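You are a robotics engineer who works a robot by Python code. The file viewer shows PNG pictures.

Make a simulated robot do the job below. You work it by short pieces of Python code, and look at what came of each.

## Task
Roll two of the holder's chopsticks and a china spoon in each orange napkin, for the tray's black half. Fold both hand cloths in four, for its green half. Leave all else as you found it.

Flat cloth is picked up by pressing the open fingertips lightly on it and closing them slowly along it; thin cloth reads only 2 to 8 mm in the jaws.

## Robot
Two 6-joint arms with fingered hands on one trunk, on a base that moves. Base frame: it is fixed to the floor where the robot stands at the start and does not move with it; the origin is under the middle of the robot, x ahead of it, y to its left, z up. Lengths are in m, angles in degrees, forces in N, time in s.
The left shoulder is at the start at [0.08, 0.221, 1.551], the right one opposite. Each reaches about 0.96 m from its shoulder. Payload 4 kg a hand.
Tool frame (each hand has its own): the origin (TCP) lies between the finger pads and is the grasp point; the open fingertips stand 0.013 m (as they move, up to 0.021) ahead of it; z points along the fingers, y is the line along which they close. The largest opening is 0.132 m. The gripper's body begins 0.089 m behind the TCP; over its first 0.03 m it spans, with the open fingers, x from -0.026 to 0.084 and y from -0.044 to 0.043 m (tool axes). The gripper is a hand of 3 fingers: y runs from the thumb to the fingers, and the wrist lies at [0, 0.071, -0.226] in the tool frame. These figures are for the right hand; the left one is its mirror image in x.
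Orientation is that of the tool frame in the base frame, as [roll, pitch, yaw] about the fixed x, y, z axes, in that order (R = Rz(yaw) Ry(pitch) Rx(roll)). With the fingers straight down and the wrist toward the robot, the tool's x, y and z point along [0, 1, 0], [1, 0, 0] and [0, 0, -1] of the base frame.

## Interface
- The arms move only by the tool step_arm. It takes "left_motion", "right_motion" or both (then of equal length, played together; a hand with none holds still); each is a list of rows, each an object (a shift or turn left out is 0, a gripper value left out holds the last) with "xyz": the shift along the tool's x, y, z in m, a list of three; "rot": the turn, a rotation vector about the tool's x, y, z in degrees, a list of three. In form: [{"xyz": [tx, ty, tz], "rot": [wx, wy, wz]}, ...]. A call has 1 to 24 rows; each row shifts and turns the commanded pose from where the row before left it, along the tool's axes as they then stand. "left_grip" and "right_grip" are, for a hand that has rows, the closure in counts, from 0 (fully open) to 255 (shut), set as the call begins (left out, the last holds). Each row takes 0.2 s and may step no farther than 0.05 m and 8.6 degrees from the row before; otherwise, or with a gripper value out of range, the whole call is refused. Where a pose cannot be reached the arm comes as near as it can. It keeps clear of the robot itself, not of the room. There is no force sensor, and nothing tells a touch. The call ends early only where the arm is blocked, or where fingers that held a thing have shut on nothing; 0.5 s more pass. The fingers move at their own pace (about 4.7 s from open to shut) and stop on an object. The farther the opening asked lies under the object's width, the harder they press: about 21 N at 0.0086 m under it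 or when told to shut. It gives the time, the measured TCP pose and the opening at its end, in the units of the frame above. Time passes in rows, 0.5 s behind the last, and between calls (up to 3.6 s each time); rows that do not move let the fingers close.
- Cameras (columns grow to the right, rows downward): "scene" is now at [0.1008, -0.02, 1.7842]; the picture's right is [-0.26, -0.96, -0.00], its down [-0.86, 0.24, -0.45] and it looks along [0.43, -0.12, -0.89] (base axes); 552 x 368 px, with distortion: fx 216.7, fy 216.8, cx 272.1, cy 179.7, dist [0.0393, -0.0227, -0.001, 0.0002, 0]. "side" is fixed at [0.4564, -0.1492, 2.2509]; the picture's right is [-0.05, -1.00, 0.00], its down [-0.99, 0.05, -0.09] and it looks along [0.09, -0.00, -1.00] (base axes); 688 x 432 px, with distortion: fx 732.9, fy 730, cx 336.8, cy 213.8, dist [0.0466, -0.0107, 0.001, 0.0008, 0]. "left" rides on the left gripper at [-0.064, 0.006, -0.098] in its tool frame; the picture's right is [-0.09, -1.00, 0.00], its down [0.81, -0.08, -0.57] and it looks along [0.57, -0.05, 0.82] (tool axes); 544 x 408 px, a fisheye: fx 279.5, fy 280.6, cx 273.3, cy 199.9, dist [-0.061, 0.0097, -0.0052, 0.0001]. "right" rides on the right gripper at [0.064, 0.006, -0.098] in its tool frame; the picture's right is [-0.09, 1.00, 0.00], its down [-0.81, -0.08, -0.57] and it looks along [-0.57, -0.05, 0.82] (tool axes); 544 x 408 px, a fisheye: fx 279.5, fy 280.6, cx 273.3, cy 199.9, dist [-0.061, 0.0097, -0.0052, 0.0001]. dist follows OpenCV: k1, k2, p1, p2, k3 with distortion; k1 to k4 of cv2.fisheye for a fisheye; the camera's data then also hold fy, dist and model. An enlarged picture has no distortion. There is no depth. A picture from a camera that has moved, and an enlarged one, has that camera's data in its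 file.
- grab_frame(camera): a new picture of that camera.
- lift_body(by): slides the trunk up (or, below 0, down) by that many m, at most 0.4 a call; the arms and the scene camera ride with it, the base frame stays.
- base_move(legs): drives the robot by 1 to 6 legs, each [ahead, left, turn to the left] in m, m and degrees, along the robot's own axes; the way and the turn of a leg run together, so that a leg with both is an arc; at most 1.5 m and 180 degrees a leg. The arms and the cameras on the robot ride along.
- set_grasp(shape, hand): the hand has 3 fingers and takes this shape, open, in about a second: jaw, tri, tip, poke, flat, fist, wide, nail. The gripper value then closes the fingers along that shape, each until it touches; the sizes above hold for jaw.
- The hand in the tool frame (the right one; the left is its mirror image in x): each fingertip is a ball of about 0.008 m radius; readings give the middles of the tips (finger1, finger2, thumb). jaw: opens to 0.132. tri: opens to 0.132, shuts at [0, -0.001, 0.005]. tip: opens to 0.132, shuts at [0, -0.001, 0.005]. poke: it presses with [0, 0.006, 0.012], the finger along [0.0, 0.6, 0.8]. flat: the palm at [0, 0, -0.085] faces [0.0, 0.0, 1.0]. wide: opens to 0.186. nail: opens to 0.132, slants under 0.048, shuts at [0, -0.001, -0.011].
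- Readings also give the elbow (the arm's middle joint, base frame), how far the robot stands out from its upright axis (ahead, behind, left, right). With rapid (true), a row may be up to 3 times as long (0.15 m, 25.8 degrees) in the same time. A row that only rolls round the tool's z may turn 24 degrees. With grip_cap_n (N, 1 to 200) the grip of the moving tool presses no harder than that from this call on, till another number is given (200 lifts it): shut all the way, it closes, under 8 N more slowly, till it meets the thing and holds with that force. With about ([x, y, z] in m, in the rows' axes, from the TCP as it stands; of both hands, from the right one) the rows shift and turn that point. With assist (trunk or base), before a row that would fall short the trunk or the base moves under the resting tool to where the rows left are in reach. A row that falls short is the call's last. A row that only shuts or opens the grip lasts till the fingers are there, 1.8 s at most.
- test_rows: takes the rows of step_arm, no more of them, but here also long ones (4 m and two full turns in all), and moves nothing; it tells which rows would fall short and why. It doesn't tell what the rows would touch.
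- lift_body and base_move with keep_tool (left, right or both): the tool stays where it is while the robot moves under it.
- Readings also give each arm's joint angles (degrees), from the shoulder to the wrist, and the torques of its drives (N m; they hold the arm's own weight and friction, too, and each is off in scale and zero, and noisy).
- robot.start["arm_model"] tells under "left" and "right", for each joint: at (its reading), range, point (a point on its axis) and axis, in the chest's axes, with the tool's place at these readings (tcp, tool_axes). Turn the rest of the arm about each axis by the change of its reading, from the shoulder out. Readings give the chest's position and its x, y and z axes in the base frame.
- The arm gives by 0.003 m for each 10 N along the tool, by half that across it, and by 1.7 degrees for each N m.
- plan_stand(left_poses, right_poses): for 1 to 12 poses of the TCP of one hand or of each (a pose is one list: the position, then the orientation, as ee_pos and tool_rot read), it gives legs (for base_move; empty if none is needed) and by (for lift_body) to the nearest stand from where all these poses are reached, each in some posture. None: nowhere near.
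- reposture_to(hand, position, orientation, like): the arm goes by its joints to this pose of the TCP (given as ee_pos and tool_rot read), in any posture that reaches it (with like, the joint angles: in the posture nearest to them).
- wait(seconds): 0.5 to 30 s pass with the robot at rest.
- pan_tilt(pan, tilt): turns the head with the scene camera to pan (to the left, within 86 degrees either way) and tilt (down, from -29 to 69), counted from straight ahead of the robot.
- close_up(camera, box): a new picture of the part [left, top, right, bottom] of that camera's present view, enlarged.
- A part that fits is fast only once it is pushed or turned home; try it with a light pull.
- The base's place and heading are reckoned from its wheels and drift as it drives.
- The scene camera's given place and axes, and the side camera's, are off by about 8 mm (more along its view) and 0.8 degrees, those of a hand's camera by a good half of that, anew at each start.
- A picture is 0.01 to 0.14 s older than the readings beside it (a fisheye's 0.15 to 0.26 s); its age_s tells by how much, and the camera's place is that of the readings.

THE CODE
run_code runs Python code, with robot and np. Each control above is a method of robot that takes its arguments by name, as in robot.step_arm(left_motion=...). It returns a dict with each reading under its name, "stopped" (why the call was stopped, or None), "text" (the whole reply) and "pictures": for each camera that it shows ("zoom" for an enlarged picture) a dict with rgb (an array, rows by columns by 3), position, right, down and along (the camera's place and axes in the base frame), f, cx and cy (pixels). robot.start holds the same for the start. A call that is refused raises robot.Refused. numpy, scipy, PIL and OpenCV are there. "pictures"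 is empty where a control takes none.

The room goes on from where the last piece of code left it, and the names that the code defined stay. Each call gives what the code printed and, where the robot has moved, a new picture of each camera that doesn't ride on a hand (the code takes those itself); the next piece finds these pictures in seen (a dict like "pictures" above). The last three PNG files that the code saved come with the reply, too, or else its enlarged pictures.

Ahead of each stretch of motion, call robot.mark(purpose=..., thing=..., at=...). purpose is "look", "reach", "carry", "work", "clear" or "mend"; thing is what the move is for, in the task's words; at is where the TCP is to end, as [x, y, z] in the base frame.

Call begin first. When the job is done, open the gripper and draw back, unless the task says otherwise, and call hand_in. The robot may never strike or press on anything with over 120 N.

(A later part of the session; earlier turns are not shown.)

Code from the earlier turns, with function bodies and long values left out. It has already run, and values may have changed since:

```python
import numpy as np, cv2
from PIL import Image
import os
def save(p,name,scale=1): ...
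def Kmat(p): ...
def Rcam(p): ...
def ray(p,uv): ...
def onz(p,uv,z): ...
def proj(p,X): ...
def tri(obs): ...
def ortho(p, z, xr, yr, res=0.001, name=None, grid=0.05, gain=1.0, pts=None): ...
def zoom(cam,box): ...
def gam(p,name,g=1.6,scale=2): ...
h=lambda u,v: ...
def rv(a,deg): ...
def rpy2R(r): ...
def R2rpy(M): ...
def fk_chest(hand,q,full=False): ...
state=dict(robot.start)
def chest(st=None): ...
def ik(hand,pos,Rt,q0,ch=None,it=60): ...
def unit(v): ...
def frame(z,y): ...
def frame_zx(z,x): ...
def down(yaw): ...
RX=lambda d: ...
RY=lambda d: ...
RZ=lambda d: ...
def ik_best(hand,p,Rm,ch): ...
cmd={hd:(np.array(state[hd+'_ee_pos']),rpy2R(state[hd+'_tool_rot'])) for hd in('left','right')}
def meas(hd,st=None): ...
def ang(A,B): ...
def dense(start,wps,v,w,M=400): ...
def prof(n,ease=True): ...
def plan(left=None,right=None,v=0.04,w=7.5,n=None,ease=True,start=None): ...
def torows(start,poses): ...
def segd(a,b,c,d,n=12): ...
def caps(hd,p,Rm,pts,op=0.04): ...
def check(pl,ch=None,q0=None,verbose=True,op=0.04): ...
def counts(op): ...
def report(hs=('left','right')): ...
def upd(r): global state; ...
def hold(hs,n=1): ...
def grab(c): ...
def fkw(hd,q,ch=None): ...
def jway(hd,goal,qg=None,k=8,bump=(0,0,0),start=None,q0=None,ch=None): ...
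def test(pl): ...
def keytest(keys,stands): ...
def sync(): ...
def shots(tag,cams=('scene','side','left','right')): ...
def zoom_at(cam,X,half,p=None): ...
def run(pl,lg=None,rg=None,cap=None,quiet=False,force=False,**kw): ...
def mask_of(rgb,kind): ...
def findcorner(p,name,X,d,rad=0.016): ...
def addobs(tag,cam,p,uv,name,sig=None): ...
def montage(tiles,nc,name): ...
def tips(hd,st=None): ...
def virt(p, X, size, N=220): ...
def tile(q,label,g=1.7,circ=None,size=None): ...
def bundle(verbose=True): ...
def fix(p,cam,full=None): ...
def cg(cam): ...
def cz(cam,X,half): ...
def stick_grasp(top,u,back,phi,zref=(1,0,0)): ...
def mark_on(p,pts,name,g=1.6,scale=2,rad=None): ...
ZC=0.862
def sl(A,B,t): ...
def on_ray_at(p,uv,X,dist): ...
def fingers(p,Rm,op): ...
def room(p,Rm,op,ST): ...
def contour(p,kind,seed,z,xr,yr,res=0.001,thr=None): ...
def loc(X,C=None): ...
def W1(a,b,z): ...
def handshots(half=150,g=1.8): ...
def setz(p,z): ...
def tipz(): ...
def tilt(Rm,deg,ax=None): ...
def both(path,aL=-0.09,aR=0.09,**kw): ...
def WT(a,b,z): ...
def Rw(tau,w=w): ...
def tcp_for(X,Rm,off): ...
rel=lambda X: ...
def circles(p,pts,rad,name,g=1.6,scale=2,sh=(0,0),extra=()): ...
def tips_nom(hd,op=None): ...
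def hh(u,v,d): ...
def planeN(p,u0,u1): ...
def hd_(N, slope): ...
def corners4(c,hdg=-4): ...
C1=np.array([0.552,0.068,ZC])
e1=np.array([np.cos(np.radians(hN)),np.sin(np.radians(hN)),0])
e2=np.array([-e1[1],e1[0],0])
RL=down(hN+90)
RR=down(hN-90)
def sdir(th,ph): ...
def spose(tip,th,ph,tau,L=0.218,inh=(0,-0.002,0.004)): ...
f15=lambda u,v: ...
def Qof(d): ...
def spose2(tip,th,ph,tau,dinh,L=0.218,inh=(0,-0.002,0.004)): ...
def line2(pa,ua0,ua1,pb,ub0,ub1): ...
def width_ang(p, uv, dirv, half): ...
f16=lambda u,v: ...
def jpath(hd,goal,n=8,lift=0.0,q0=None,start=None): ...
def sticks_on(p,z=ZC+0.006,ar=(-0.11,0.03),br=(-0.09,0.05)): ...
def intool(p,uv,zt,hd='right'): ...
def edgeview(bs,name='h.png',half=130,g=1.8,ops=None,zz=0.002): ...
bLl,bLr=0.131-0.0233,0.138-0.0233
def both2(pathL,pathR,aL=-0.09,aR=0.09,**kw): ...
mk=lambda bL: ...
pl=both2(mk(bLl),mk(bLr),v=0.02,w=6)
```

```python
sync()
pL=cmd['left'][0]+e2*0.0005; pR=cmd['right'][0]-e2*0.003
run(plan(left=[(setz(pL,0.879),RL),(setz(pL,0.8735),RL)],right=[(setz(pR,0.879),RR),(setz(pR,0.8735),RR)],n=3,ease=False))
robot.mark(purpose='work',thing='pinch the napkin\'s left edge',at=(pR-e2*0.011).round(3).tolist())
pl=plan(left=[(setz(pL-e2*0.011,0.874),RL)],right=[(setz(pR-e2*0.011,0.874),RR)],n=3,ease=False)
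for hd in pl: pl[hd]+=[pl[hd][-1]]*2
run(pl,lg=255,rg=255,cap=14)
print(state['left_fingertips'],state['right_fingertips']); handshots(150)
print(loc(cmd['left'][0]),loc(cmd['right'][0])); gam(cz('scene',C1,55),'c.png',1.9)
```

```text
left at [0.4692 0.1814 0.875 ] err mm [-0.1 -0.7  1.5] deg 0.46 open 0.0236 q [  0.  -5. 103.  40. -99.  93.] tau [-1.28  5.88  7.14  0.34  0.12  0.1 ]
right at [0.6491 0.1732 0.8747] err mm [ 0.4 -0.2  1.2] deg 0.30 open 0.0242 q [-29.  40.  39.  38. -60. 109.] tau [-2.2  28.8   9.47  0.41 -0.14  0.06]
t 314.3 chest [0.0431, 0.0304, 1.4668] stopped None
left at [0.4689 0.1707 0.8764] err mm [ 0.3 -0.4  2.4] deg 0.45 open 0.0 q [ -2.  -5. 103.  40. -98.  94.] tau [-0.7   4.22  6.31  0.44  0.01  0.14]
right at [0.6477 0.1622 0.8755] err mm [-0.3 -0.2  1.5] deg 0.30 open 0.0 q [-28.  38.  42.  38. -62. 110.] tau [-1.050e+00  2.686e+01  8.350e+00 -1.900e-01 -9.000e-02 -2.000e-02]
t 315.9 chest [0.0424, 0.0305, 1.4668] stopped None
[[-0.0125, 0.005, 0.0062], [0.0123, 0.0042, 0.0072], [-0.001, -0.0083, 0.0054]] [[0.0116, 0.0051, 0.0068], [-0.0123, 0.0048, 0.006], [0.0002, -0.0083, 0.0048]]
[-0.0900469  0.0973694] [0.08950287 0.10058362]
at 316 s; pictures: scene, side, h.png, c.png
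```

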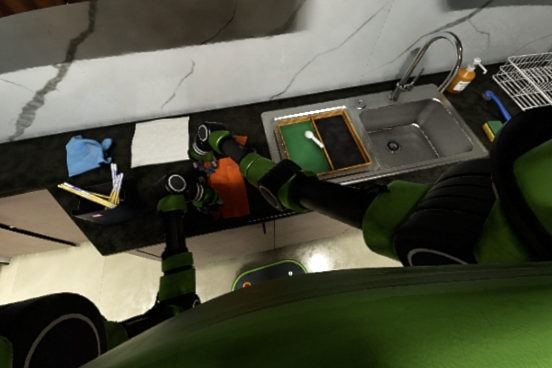

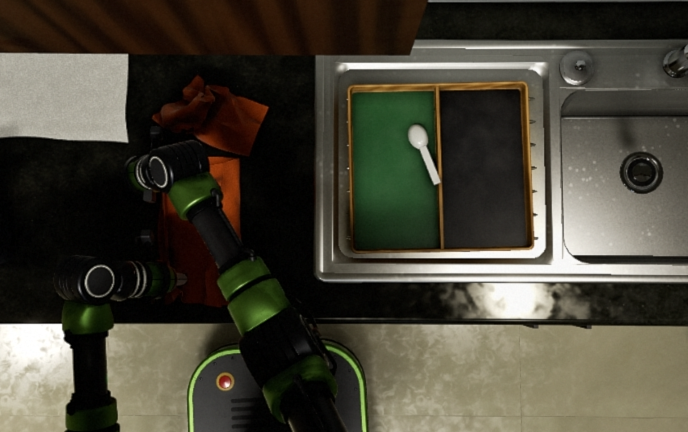

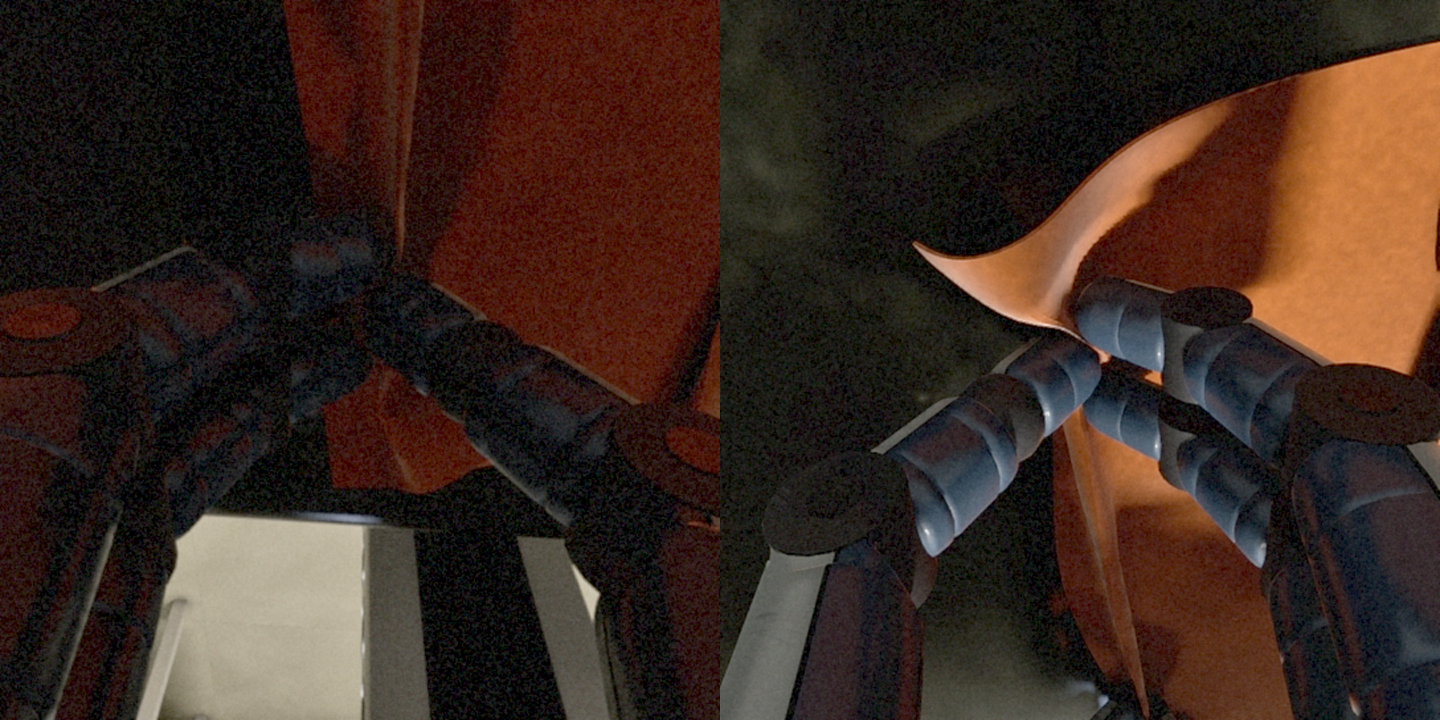

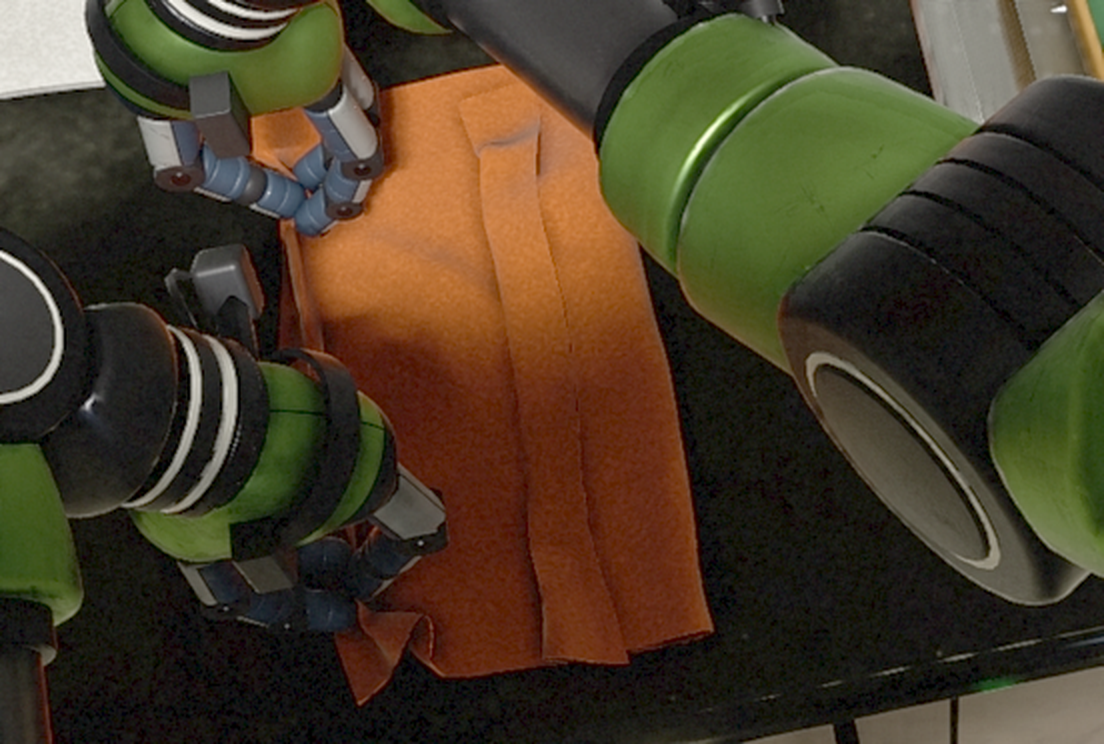

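```python
robot.mark(purpose='work',thing='wrap the napkin round its chopsticks and spoon',at=W1(0.09,-0.07,0.027).round(3).tolist())
pl=both([(0.089,0.043,3),(0.056,0.078,10),(0.008,0.085,18),(-0.032,0.066,25),(-0.053,0.045,29)],v=0.017,w=5); check(pl,op=0.0)
run(pl); handshots(190)
mark_on(cz('side',C1,130),[W1(0,b,0.01) for b in(-0.04,0,0.04)],'b.png',g=1.9); gam(cz('scene',C1,55),'c.png',1.9)
```

```text
left 14 rows; ik err 0.0000 0.0 qmin [ -40.   -4.   93.    9. -102.   95.] qmax [ -2.   9. 112.  40. -96. 127.] end [-40.   9.  93.   9. -96. 127.] dq 4.0
   near: {}
right 14 rows; ik err 0.0000 0.0 qmin [-28.  21.  43.  39. -82.  89.] qmax [ -3.  38.  73.  69. -63. 111.] end [ -3.  21.  65.  69. -82.  89.] dq 6.0
   near: {}
   arm-arm 0.031 ('wrist', 'fore', 13)
left at [0.4596 0.0191 0.9069] err mm [ 0.9 -2.  -0.1] deg 0.55 open 0.0 q [-40.   8.  94.   8. -96. 128.] tau [-1.68  9.83  8.56  0.46 -0.2   0.37]
right at [0.6376 0.0075 0.9062] err mm [-0.7 -1.7 -0.8] deg 0.22 open 0.0 q [ -3.  20.  66.  69. -82.  89.] tau [-0.82 24.86 11.4   1.07  0.26 -0.21]
t 319.7 chest [0.0438, 0.0287, 1.4666] stopped None
at 320 s; pictures: scene, side, h.png, b.png, c.png
```

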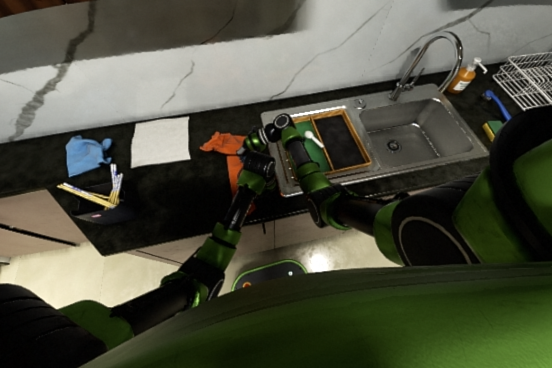

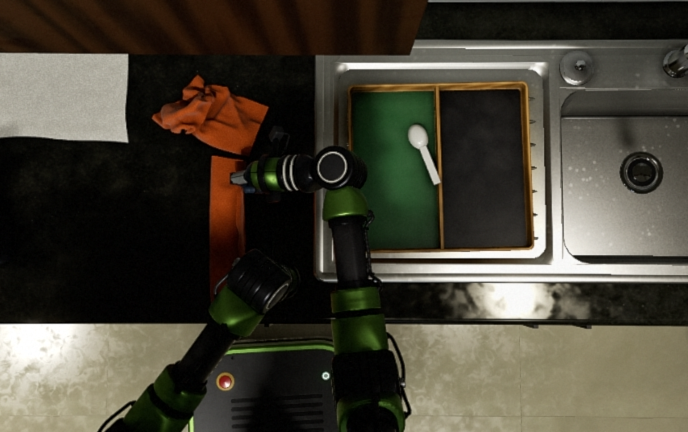

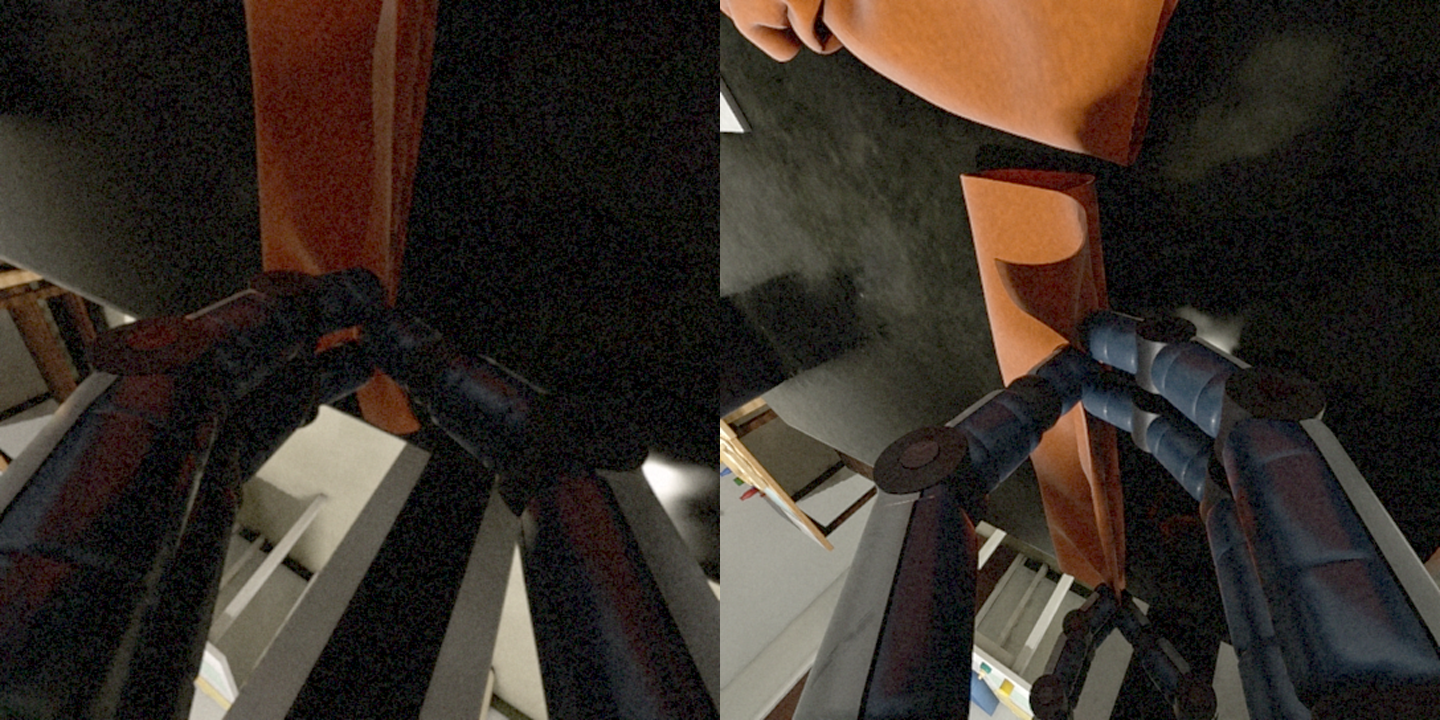

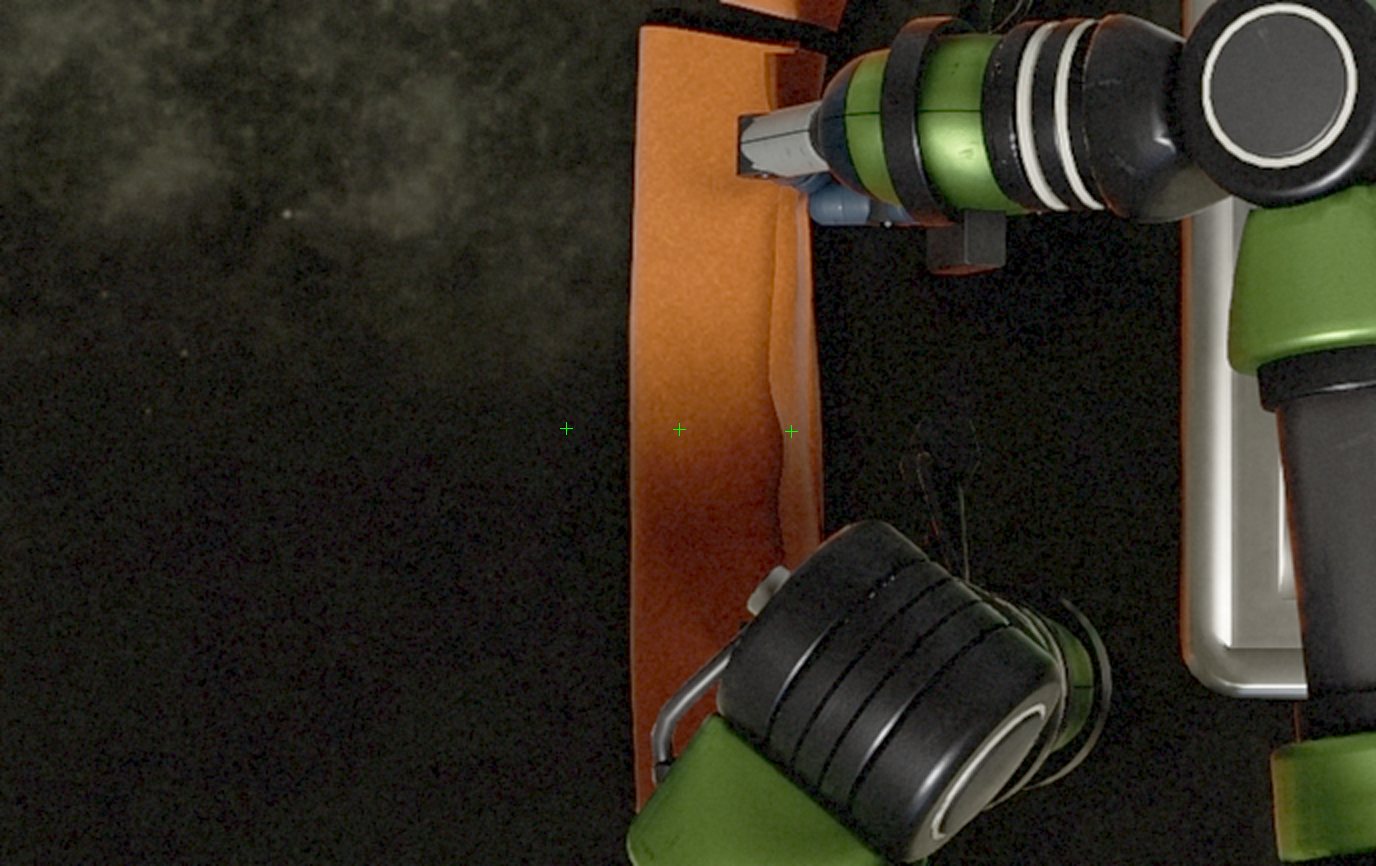

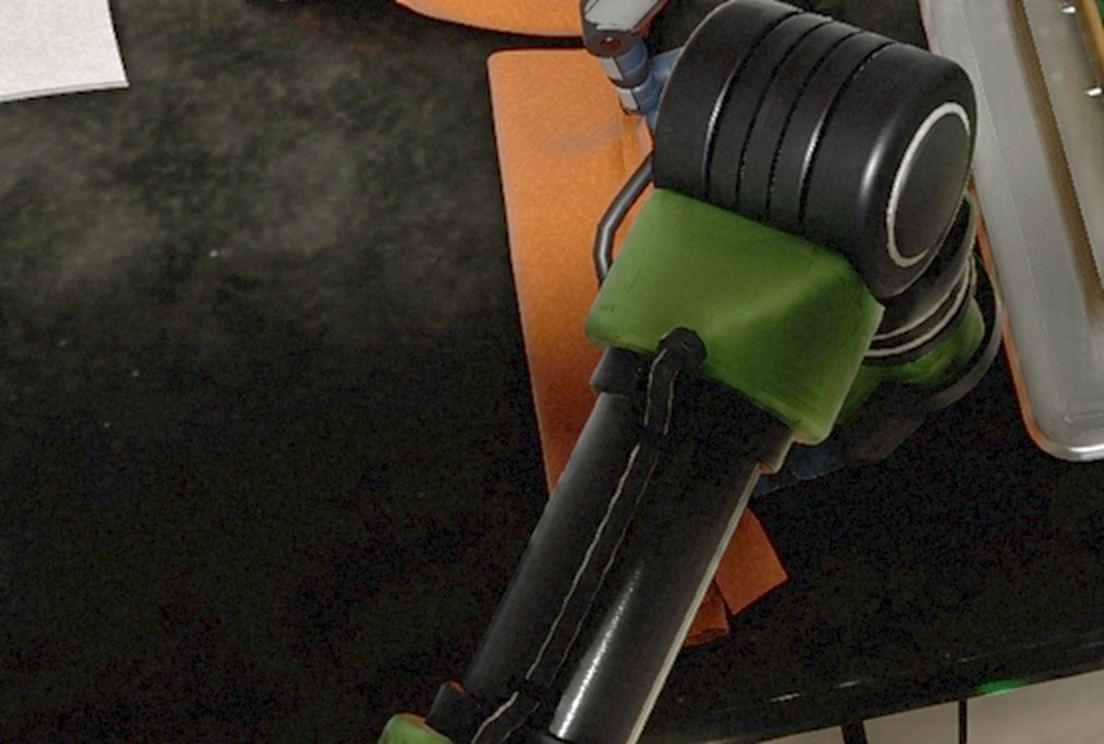

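```python
pl=both([(-0.072,0.038,31),(-0.085,0.027,32)],v=0.008,w=4); check(pl,op=0.03); run(pl)
handshots(190)
mark_on(cz('side',C1,130),[W1(0,b,0.01) for b in(-0.08,-0.04,0,0.04)],'b.png',g=1.9)
```

```text
left 7 rows; ik err 0.0000 0.0 qmin [-44.   9.  85.   6. -96. 128.] qmax [-40.  13.  93.   9. -93. 131.] end [-44.  13.  85.   6. -93. 131.] dq 2.0
   near: {}
right 7 rows; ik err 0.0000 0.0 qmin [ -3.  21.  60.  70. -85.  82.] qmax [  1.  22.  65.  73. -82.  89.] end [  1.  22.  60.  73. -85.  82.] dq 1.0
   near: {}
   arm-arm 0.012 ('wrist', 'fore', 6)
left at [ 0.4573 -0.0135  0.8889] err mm [ 0.7 -2.7 -0.1] deg 0.35 open 0.0 q [-44.  12.  86.   6. -93. 131.] tau [-1.94 10.04  8.72  0.39 -0.36  0.42]
right at [ 0.6353 -0.0247  0.8882] err mm [-0.9 -1.9 -0.8] deg 0.55 open 0.0 q [  1.  21.  61.  73. -85.  83.] tau [-0.34 24.7  11.72  1.24  0.13 -0.21]
t 321.7 chest [0.0438, 0.0285, 1.4666] stopped None
at 322 s; pictures: scene, side, h.png, b.png
```

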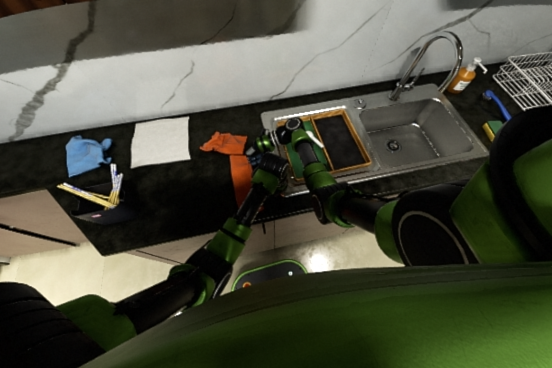

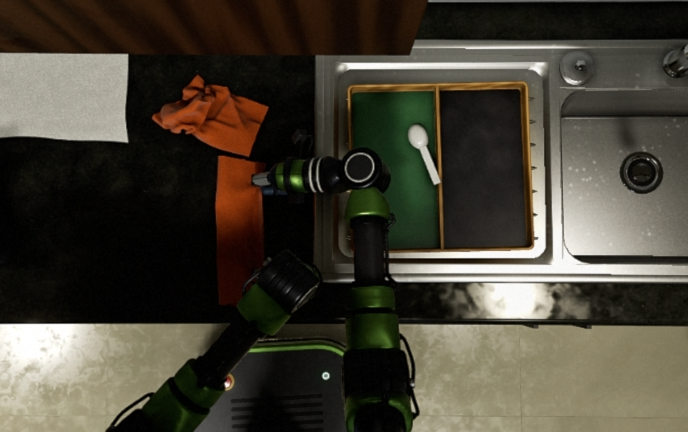

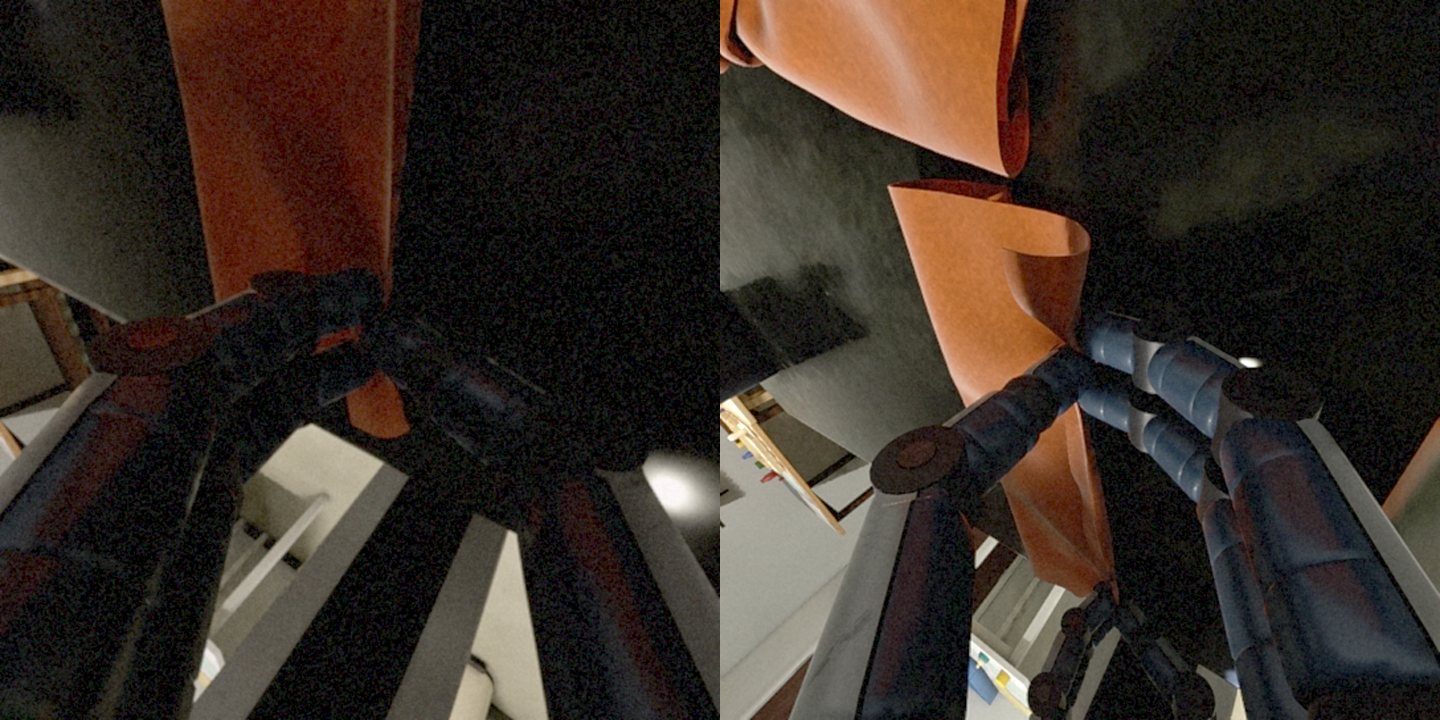

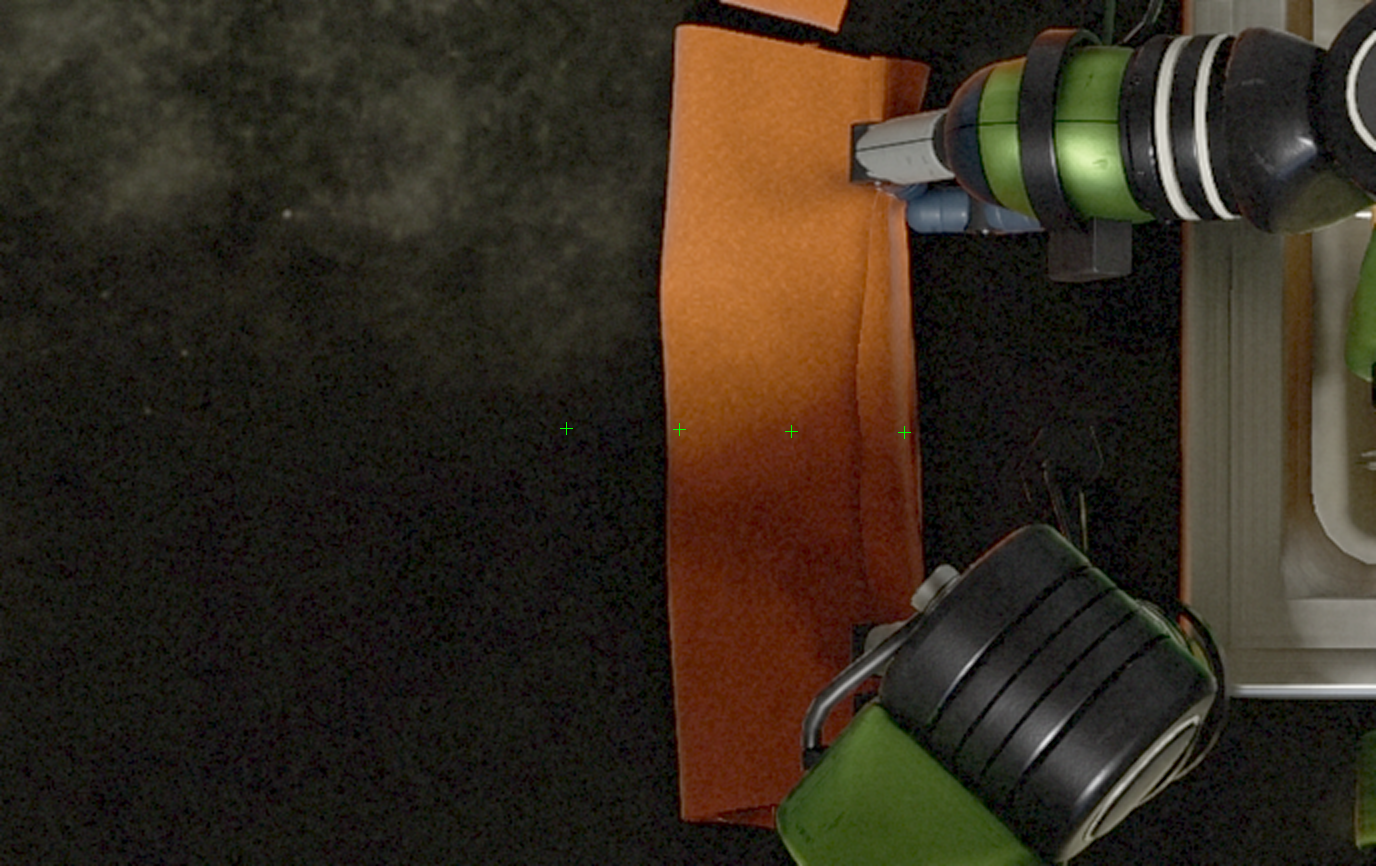

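```python
run(hold(['left','right']),lg=counts(0.026),rg=counts(0.026),quiet=True)
handshots(190); os.replace('h.png','a.png')
sync()
bm=-0.022; aL2,aR2=-0.11,0.052
wl=[(W1(-0.092,-0.088,0.055),tilt(RL,25)),(W1(-0.102,-0.055,0.068),tilt(RL,10)),(W1(aL2,bm,0.052),RL)]
wr=[(W1(0.09,-0.092,0.055),tilt(RR,28)),(W1(0.075,-0.06,0.068),tilt(RR,13)),(W1(aR2,bm,0.052),RR)]
pl=plan(left=wl,right=wr,n=10); check(pl,op=0.06); test(pl)
```

```text
left 10 rows; ik err 0.0000 0.0 qmin [-43.  -4.  87.   7. -95. 113.] qmax [-21.  12. 109.  38. -90. 131.] end [-21.  -4. 109.  38. -90. 113.] dq 4.0
   near: {}
right 10 rows; ik err 0.0000 0.0 qmin [-19.  19.  62.  37. -87.  85.] qmax [  1.  21.  80.  72. -82. 113.] end [-19.  20.  79.  37. -82. 113.] dq 6.0
   near: {}
   arm-arm 0.019 ('wrist', 'fore', 0)
every row is in reach
left fingertips at the last pose, as now bent (base frame): [[0.454, 0.073, 0.909], [0.43, 0.075, 0.909], [0.44, 0.031, 0.91]]
right fingertips at the last pose, as now bent (base frame): [[0.614, 0.021, 0.908], [0.59, 0.022, 0.909], [0.605, 0.064, 0.91]]
at 324 s; pictures: scene, side, a.png
```

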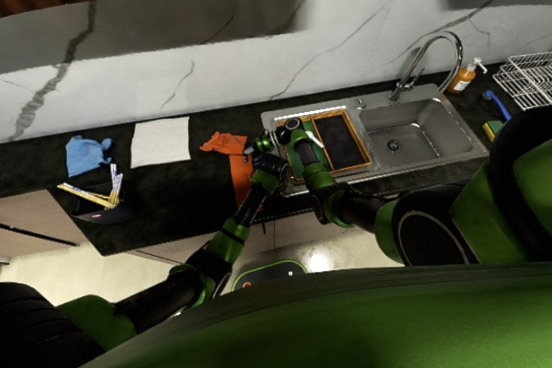

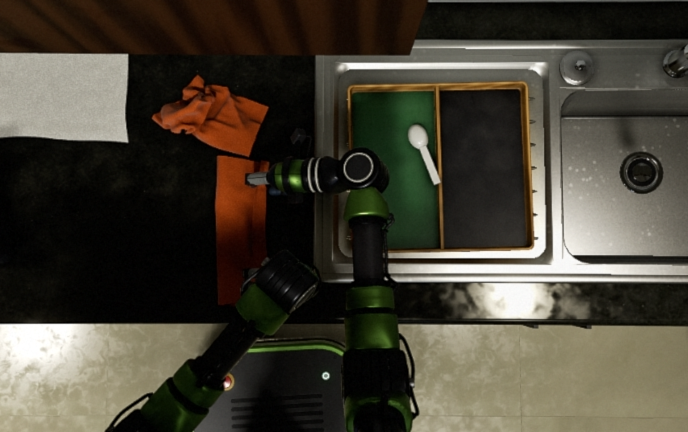

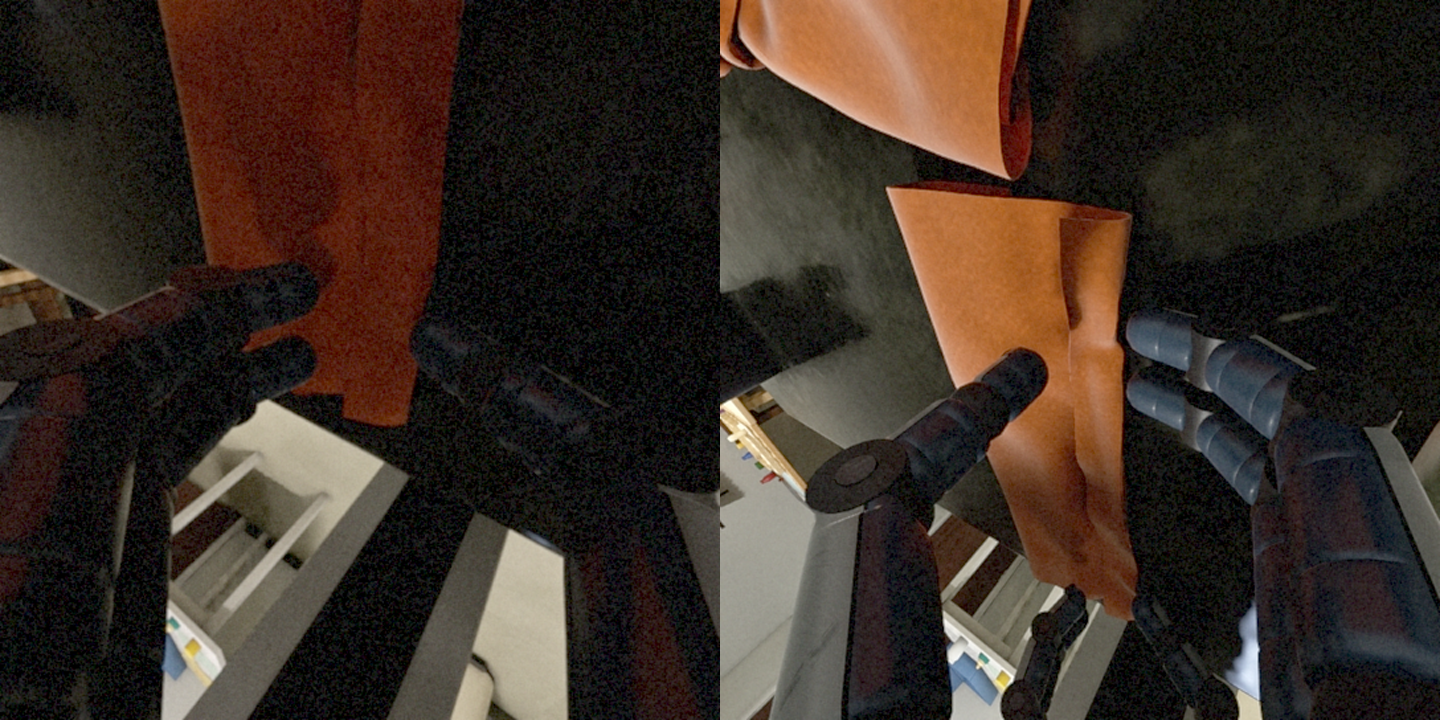

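```python
robot.mark(purpose='reach',thing='the roll, with both hands',at=W1(aR2,bm,0.015).round(3).tolist())
run(pl,lg=counts(0.064),rg=counts(0.064))
pr=cg('right'); pl_=cg('left')
def orthoL(p,z,ar,br,res=0.0004,name=None,gain=1.6,grid=0.02,pts=()):
    A=np.arange(ar[1],ar[0],-res); B=np.arange(br[1],br[0],-res); AA,BB=np.meshgrid(A,B,indexing='ij')
    P=C1+AA[...,None]*e1+BB[...,None]*e2+[0,0,z]
    uv=proj(p,P.reshape(-1,3)).reshape(AA.shape+(2,)).astype(np.float32)
    im=cv2.remap(p['rgb'],uv[...,0],uv[...,1],cv2.INTER_CUBIC); im=np.ascontiguousarray((255*(im/255.)**(1/gain)).astype(np.uint8)); ov=im.copy()
    ga=np.arange(np.ceil(ar[0]/grid)*grid,ar[1],grid); gb=np.arange(np.ceil(br[0]/grid)*grid,br[1],grid)
    for x in ga: r=int(round((ar[1]-x)/res)); cv2.line(ov,(0,r),(im.shape[1],r),(0,255,255),1)
    for y in gb: c=int(round((br[1]-y)/res)); cv2.line(ov,(c,0),(c,im.shape[0]),(0,255,255),1)
    im=cv2.addWeighted(ov,0.25,im,0.75,0)
    for x in ga: cv2.putText(im,'%.2f'%x,(2,int((ar[1]-x)/res)-2),0,0.4,(255,255,0),1)
    for y in gb: cv2.putText(im,'%.2f'%y,(int((br[1]-y)/res)+2,12),0,0.4,(255,255,0),1)
    for q in pts: l=loc(q); cv2.circle(im,(int((br[1]-l[1])/res),int((ar[1]-l[0])/res)),int(0.008/res),(0,255,0),1)
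    if name: Image.fromarray(im).save(name)
    return im
T=list(tips('left'))+list(tips('right'))
Image.fromarray(np.hstack([orthoL(p,0.008,(-0.16,0.17),(-0.12,0.05),pts=T,gain=1.9) for p in (pl_,pr,cz('side',C1,130))])).save('a.png')
gam(pr,'b.png',1.7,2); gam(pl_,'c.png',2.1,2)
```

```text
left at [0.4408 0.0541 0.9139] err mm [ 0.   0.8 -0.1] deg 0.10 open 0.0639 q [-21.  -5. 110.  38. -90. 113.] tau [-0.61  7.1   8.66  0.49  0.37  0.16]
right at [0.6029 0.0435 0.914 ] err mm [0.5 0.9 0. ] deg 0.32 open 0.0635 q [-19.  19.  80.  36. -83. 114.] tau [-1.48 23.28 11.17  0.66 -0.19  0.  ]
t 326.8 chest [0.0432, 0.0299, 1.4666] stopped None
at 327 s; pictures: scene, side, a.png, b.png, c.png
```

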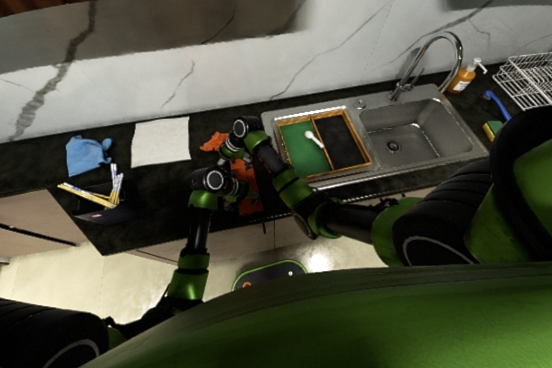

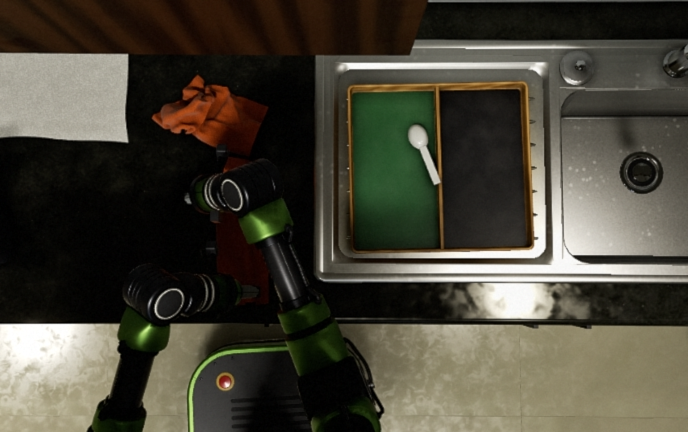

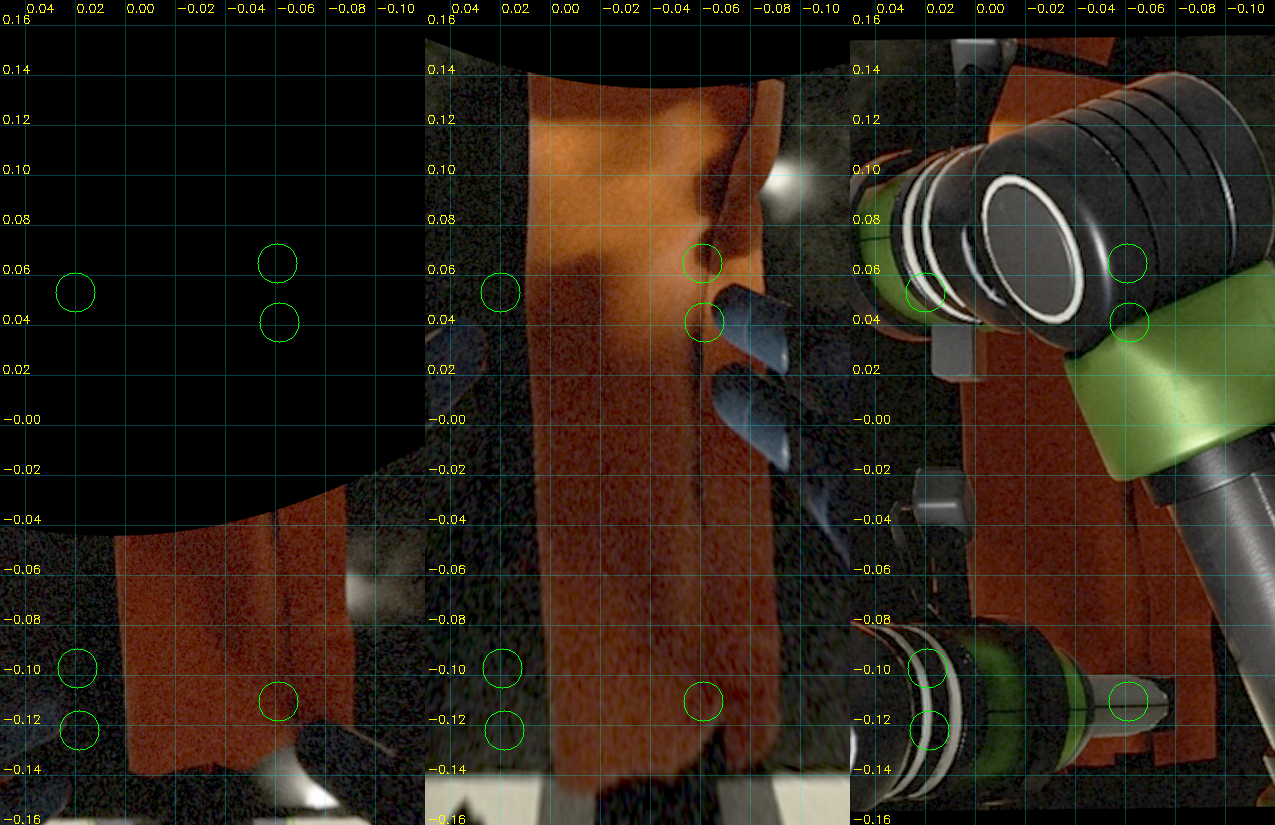

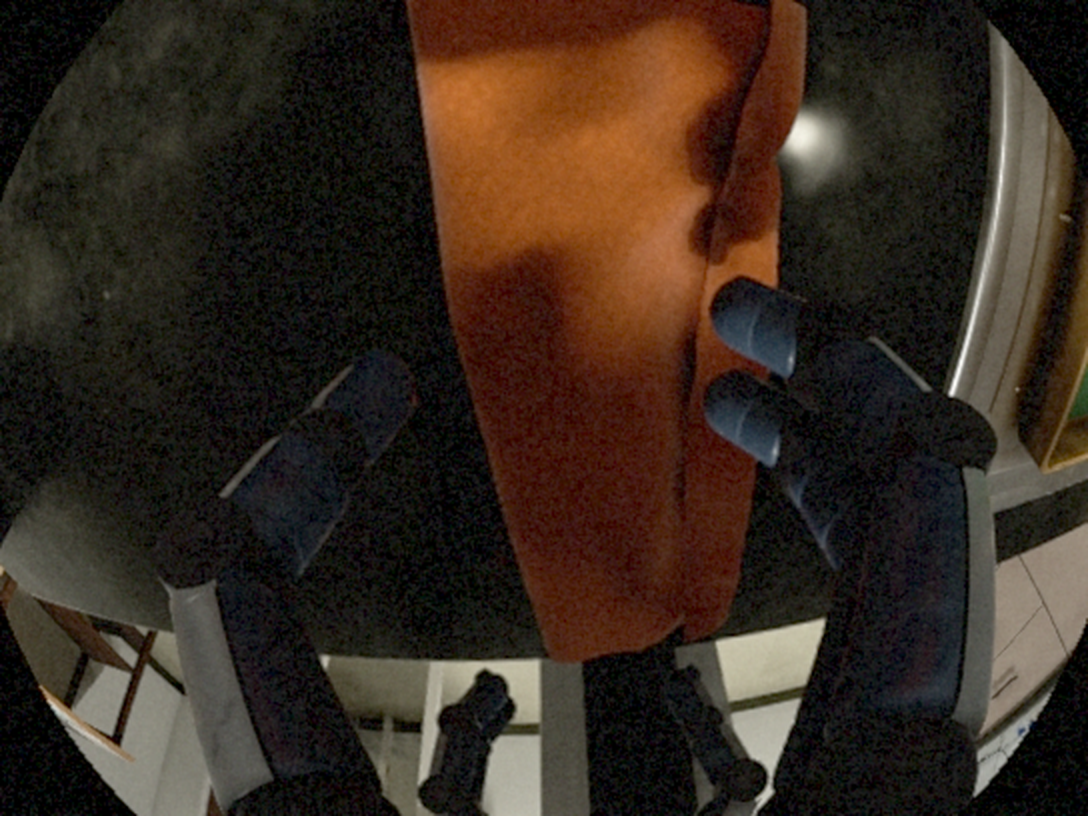

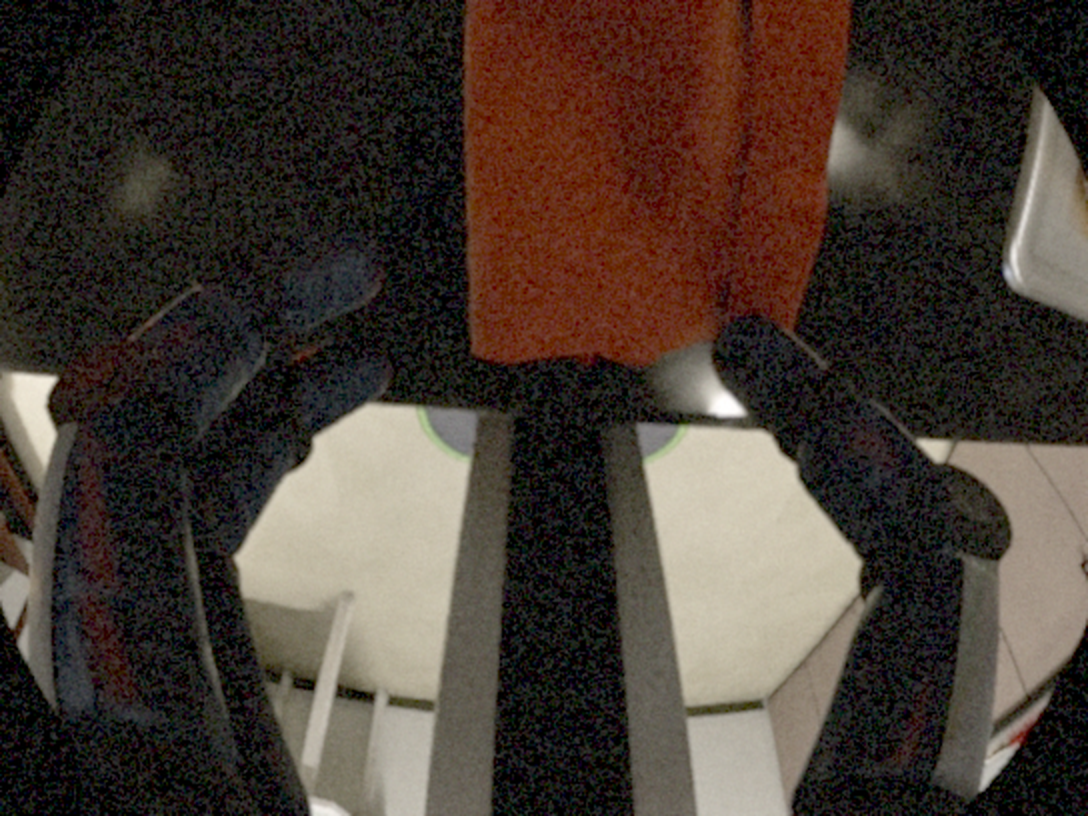

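```python
sync(); aL2,aR2=-0.10,0.054
gL=W1(aL2,-0.023,0.0172); gR=W1(aR2,-0.021,0.0172)
pl=plan(left=[(gL+[0,0,0.015],RL),(gL,RL)],right=[(gR+[0,0,0.015],RR),(gR,RR)],v=0.012); check(pl,op=0.064)
run(pl); handshots(190); os.replace('h.png','a.png')
gL2=W1(aL2,-0.036,0.0168)
pl=plan(left=[(gL2,RL)],right=[(setz(gR,ZC+0.0168),RR)],n=9,ease=False)
for hd in pl: pl[hd]+=[pl[hd][-1]]*3
run(pl,lg=255,rg=255,cap=9)
print(state['left_fingertips'],state['right_fingertips']); handshots(200); gam(cz('scene',C1,55),'c.png',1.9)
```

```text
left 4 rows; ik err 0.0000 0.0 qmin [-21.  -4. 102.  38. -90. 109.] qmax [-21.  -3. 107.  38. -86. 112.] end [-21.  -3. 102.  38. -86. 109.] dq 2.0
   near: {}
right 4 rows; ik err 0.0000 0.0 qmin [-19.  20.  72.  37. -81. 109.] qmax [-19.  20.  77.  38. -78. 112.] end [-19.  20.  72.  38. -78. 109.] dq 2.0
   near: {}
   arm-arm 0.022 ('cam', 'palm', 2)
left at [0.4508 0.0512 0.8787] err mm [ 0.1 -0.5 -0.5] deg 0.20 open 0.0639 q [-21.  -4. 103.  38. -86. 109.] tau [-1.09  7.26  8.85  0.64  0.44  0.15]
right at [0.6045 0.0434 0.8788] err mm [ 0.  -0.1 -0.4] deg 0.40 open 0.0635 q [-19.  19.  74.  37. -78. 109.] tau [-1.810e+00  2.219e+01  1.071e+01  6.200e-01 -3.000e-02  1.000e-02]
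t 328.1 chest [0.0435, 0.0299, 1.4666] stopped None
left at [0.4505 0.0382 0.881 ] err mm [ 0.7 -0.5  2.2] deg 0.00 open 0.0 q [-23.  -3. 102.  38. -85. 111.] tau [-0.53  5.13  6.51  0.37  0.03  0.11]
right at [0.6046 0.0426 0.8793] err mm [ 0.1 -0.9  0.5] deg 0.41 open 0.0118 q [-19.  19.  74.  37. -78. 109.] tau [-1.17 23.59 11.23  0.4  -0.09 -0.06]
t 331.9 chest [0.0429, 0.0299, 1.4667] stopped None
[[-0.0118, 0.0048, 0.0045], [0.0118, 0.0044, 0.0057], [-0.0002, -0.0108, 0.0043]] [[0.0118, -0.0011, 0.0035], [-0.0126, 0.0083, 0.0045], [-0.0004, -0.0166, 0.002]]
at 332 s; pictures: scene, side, a.png, h.png, c.png
```

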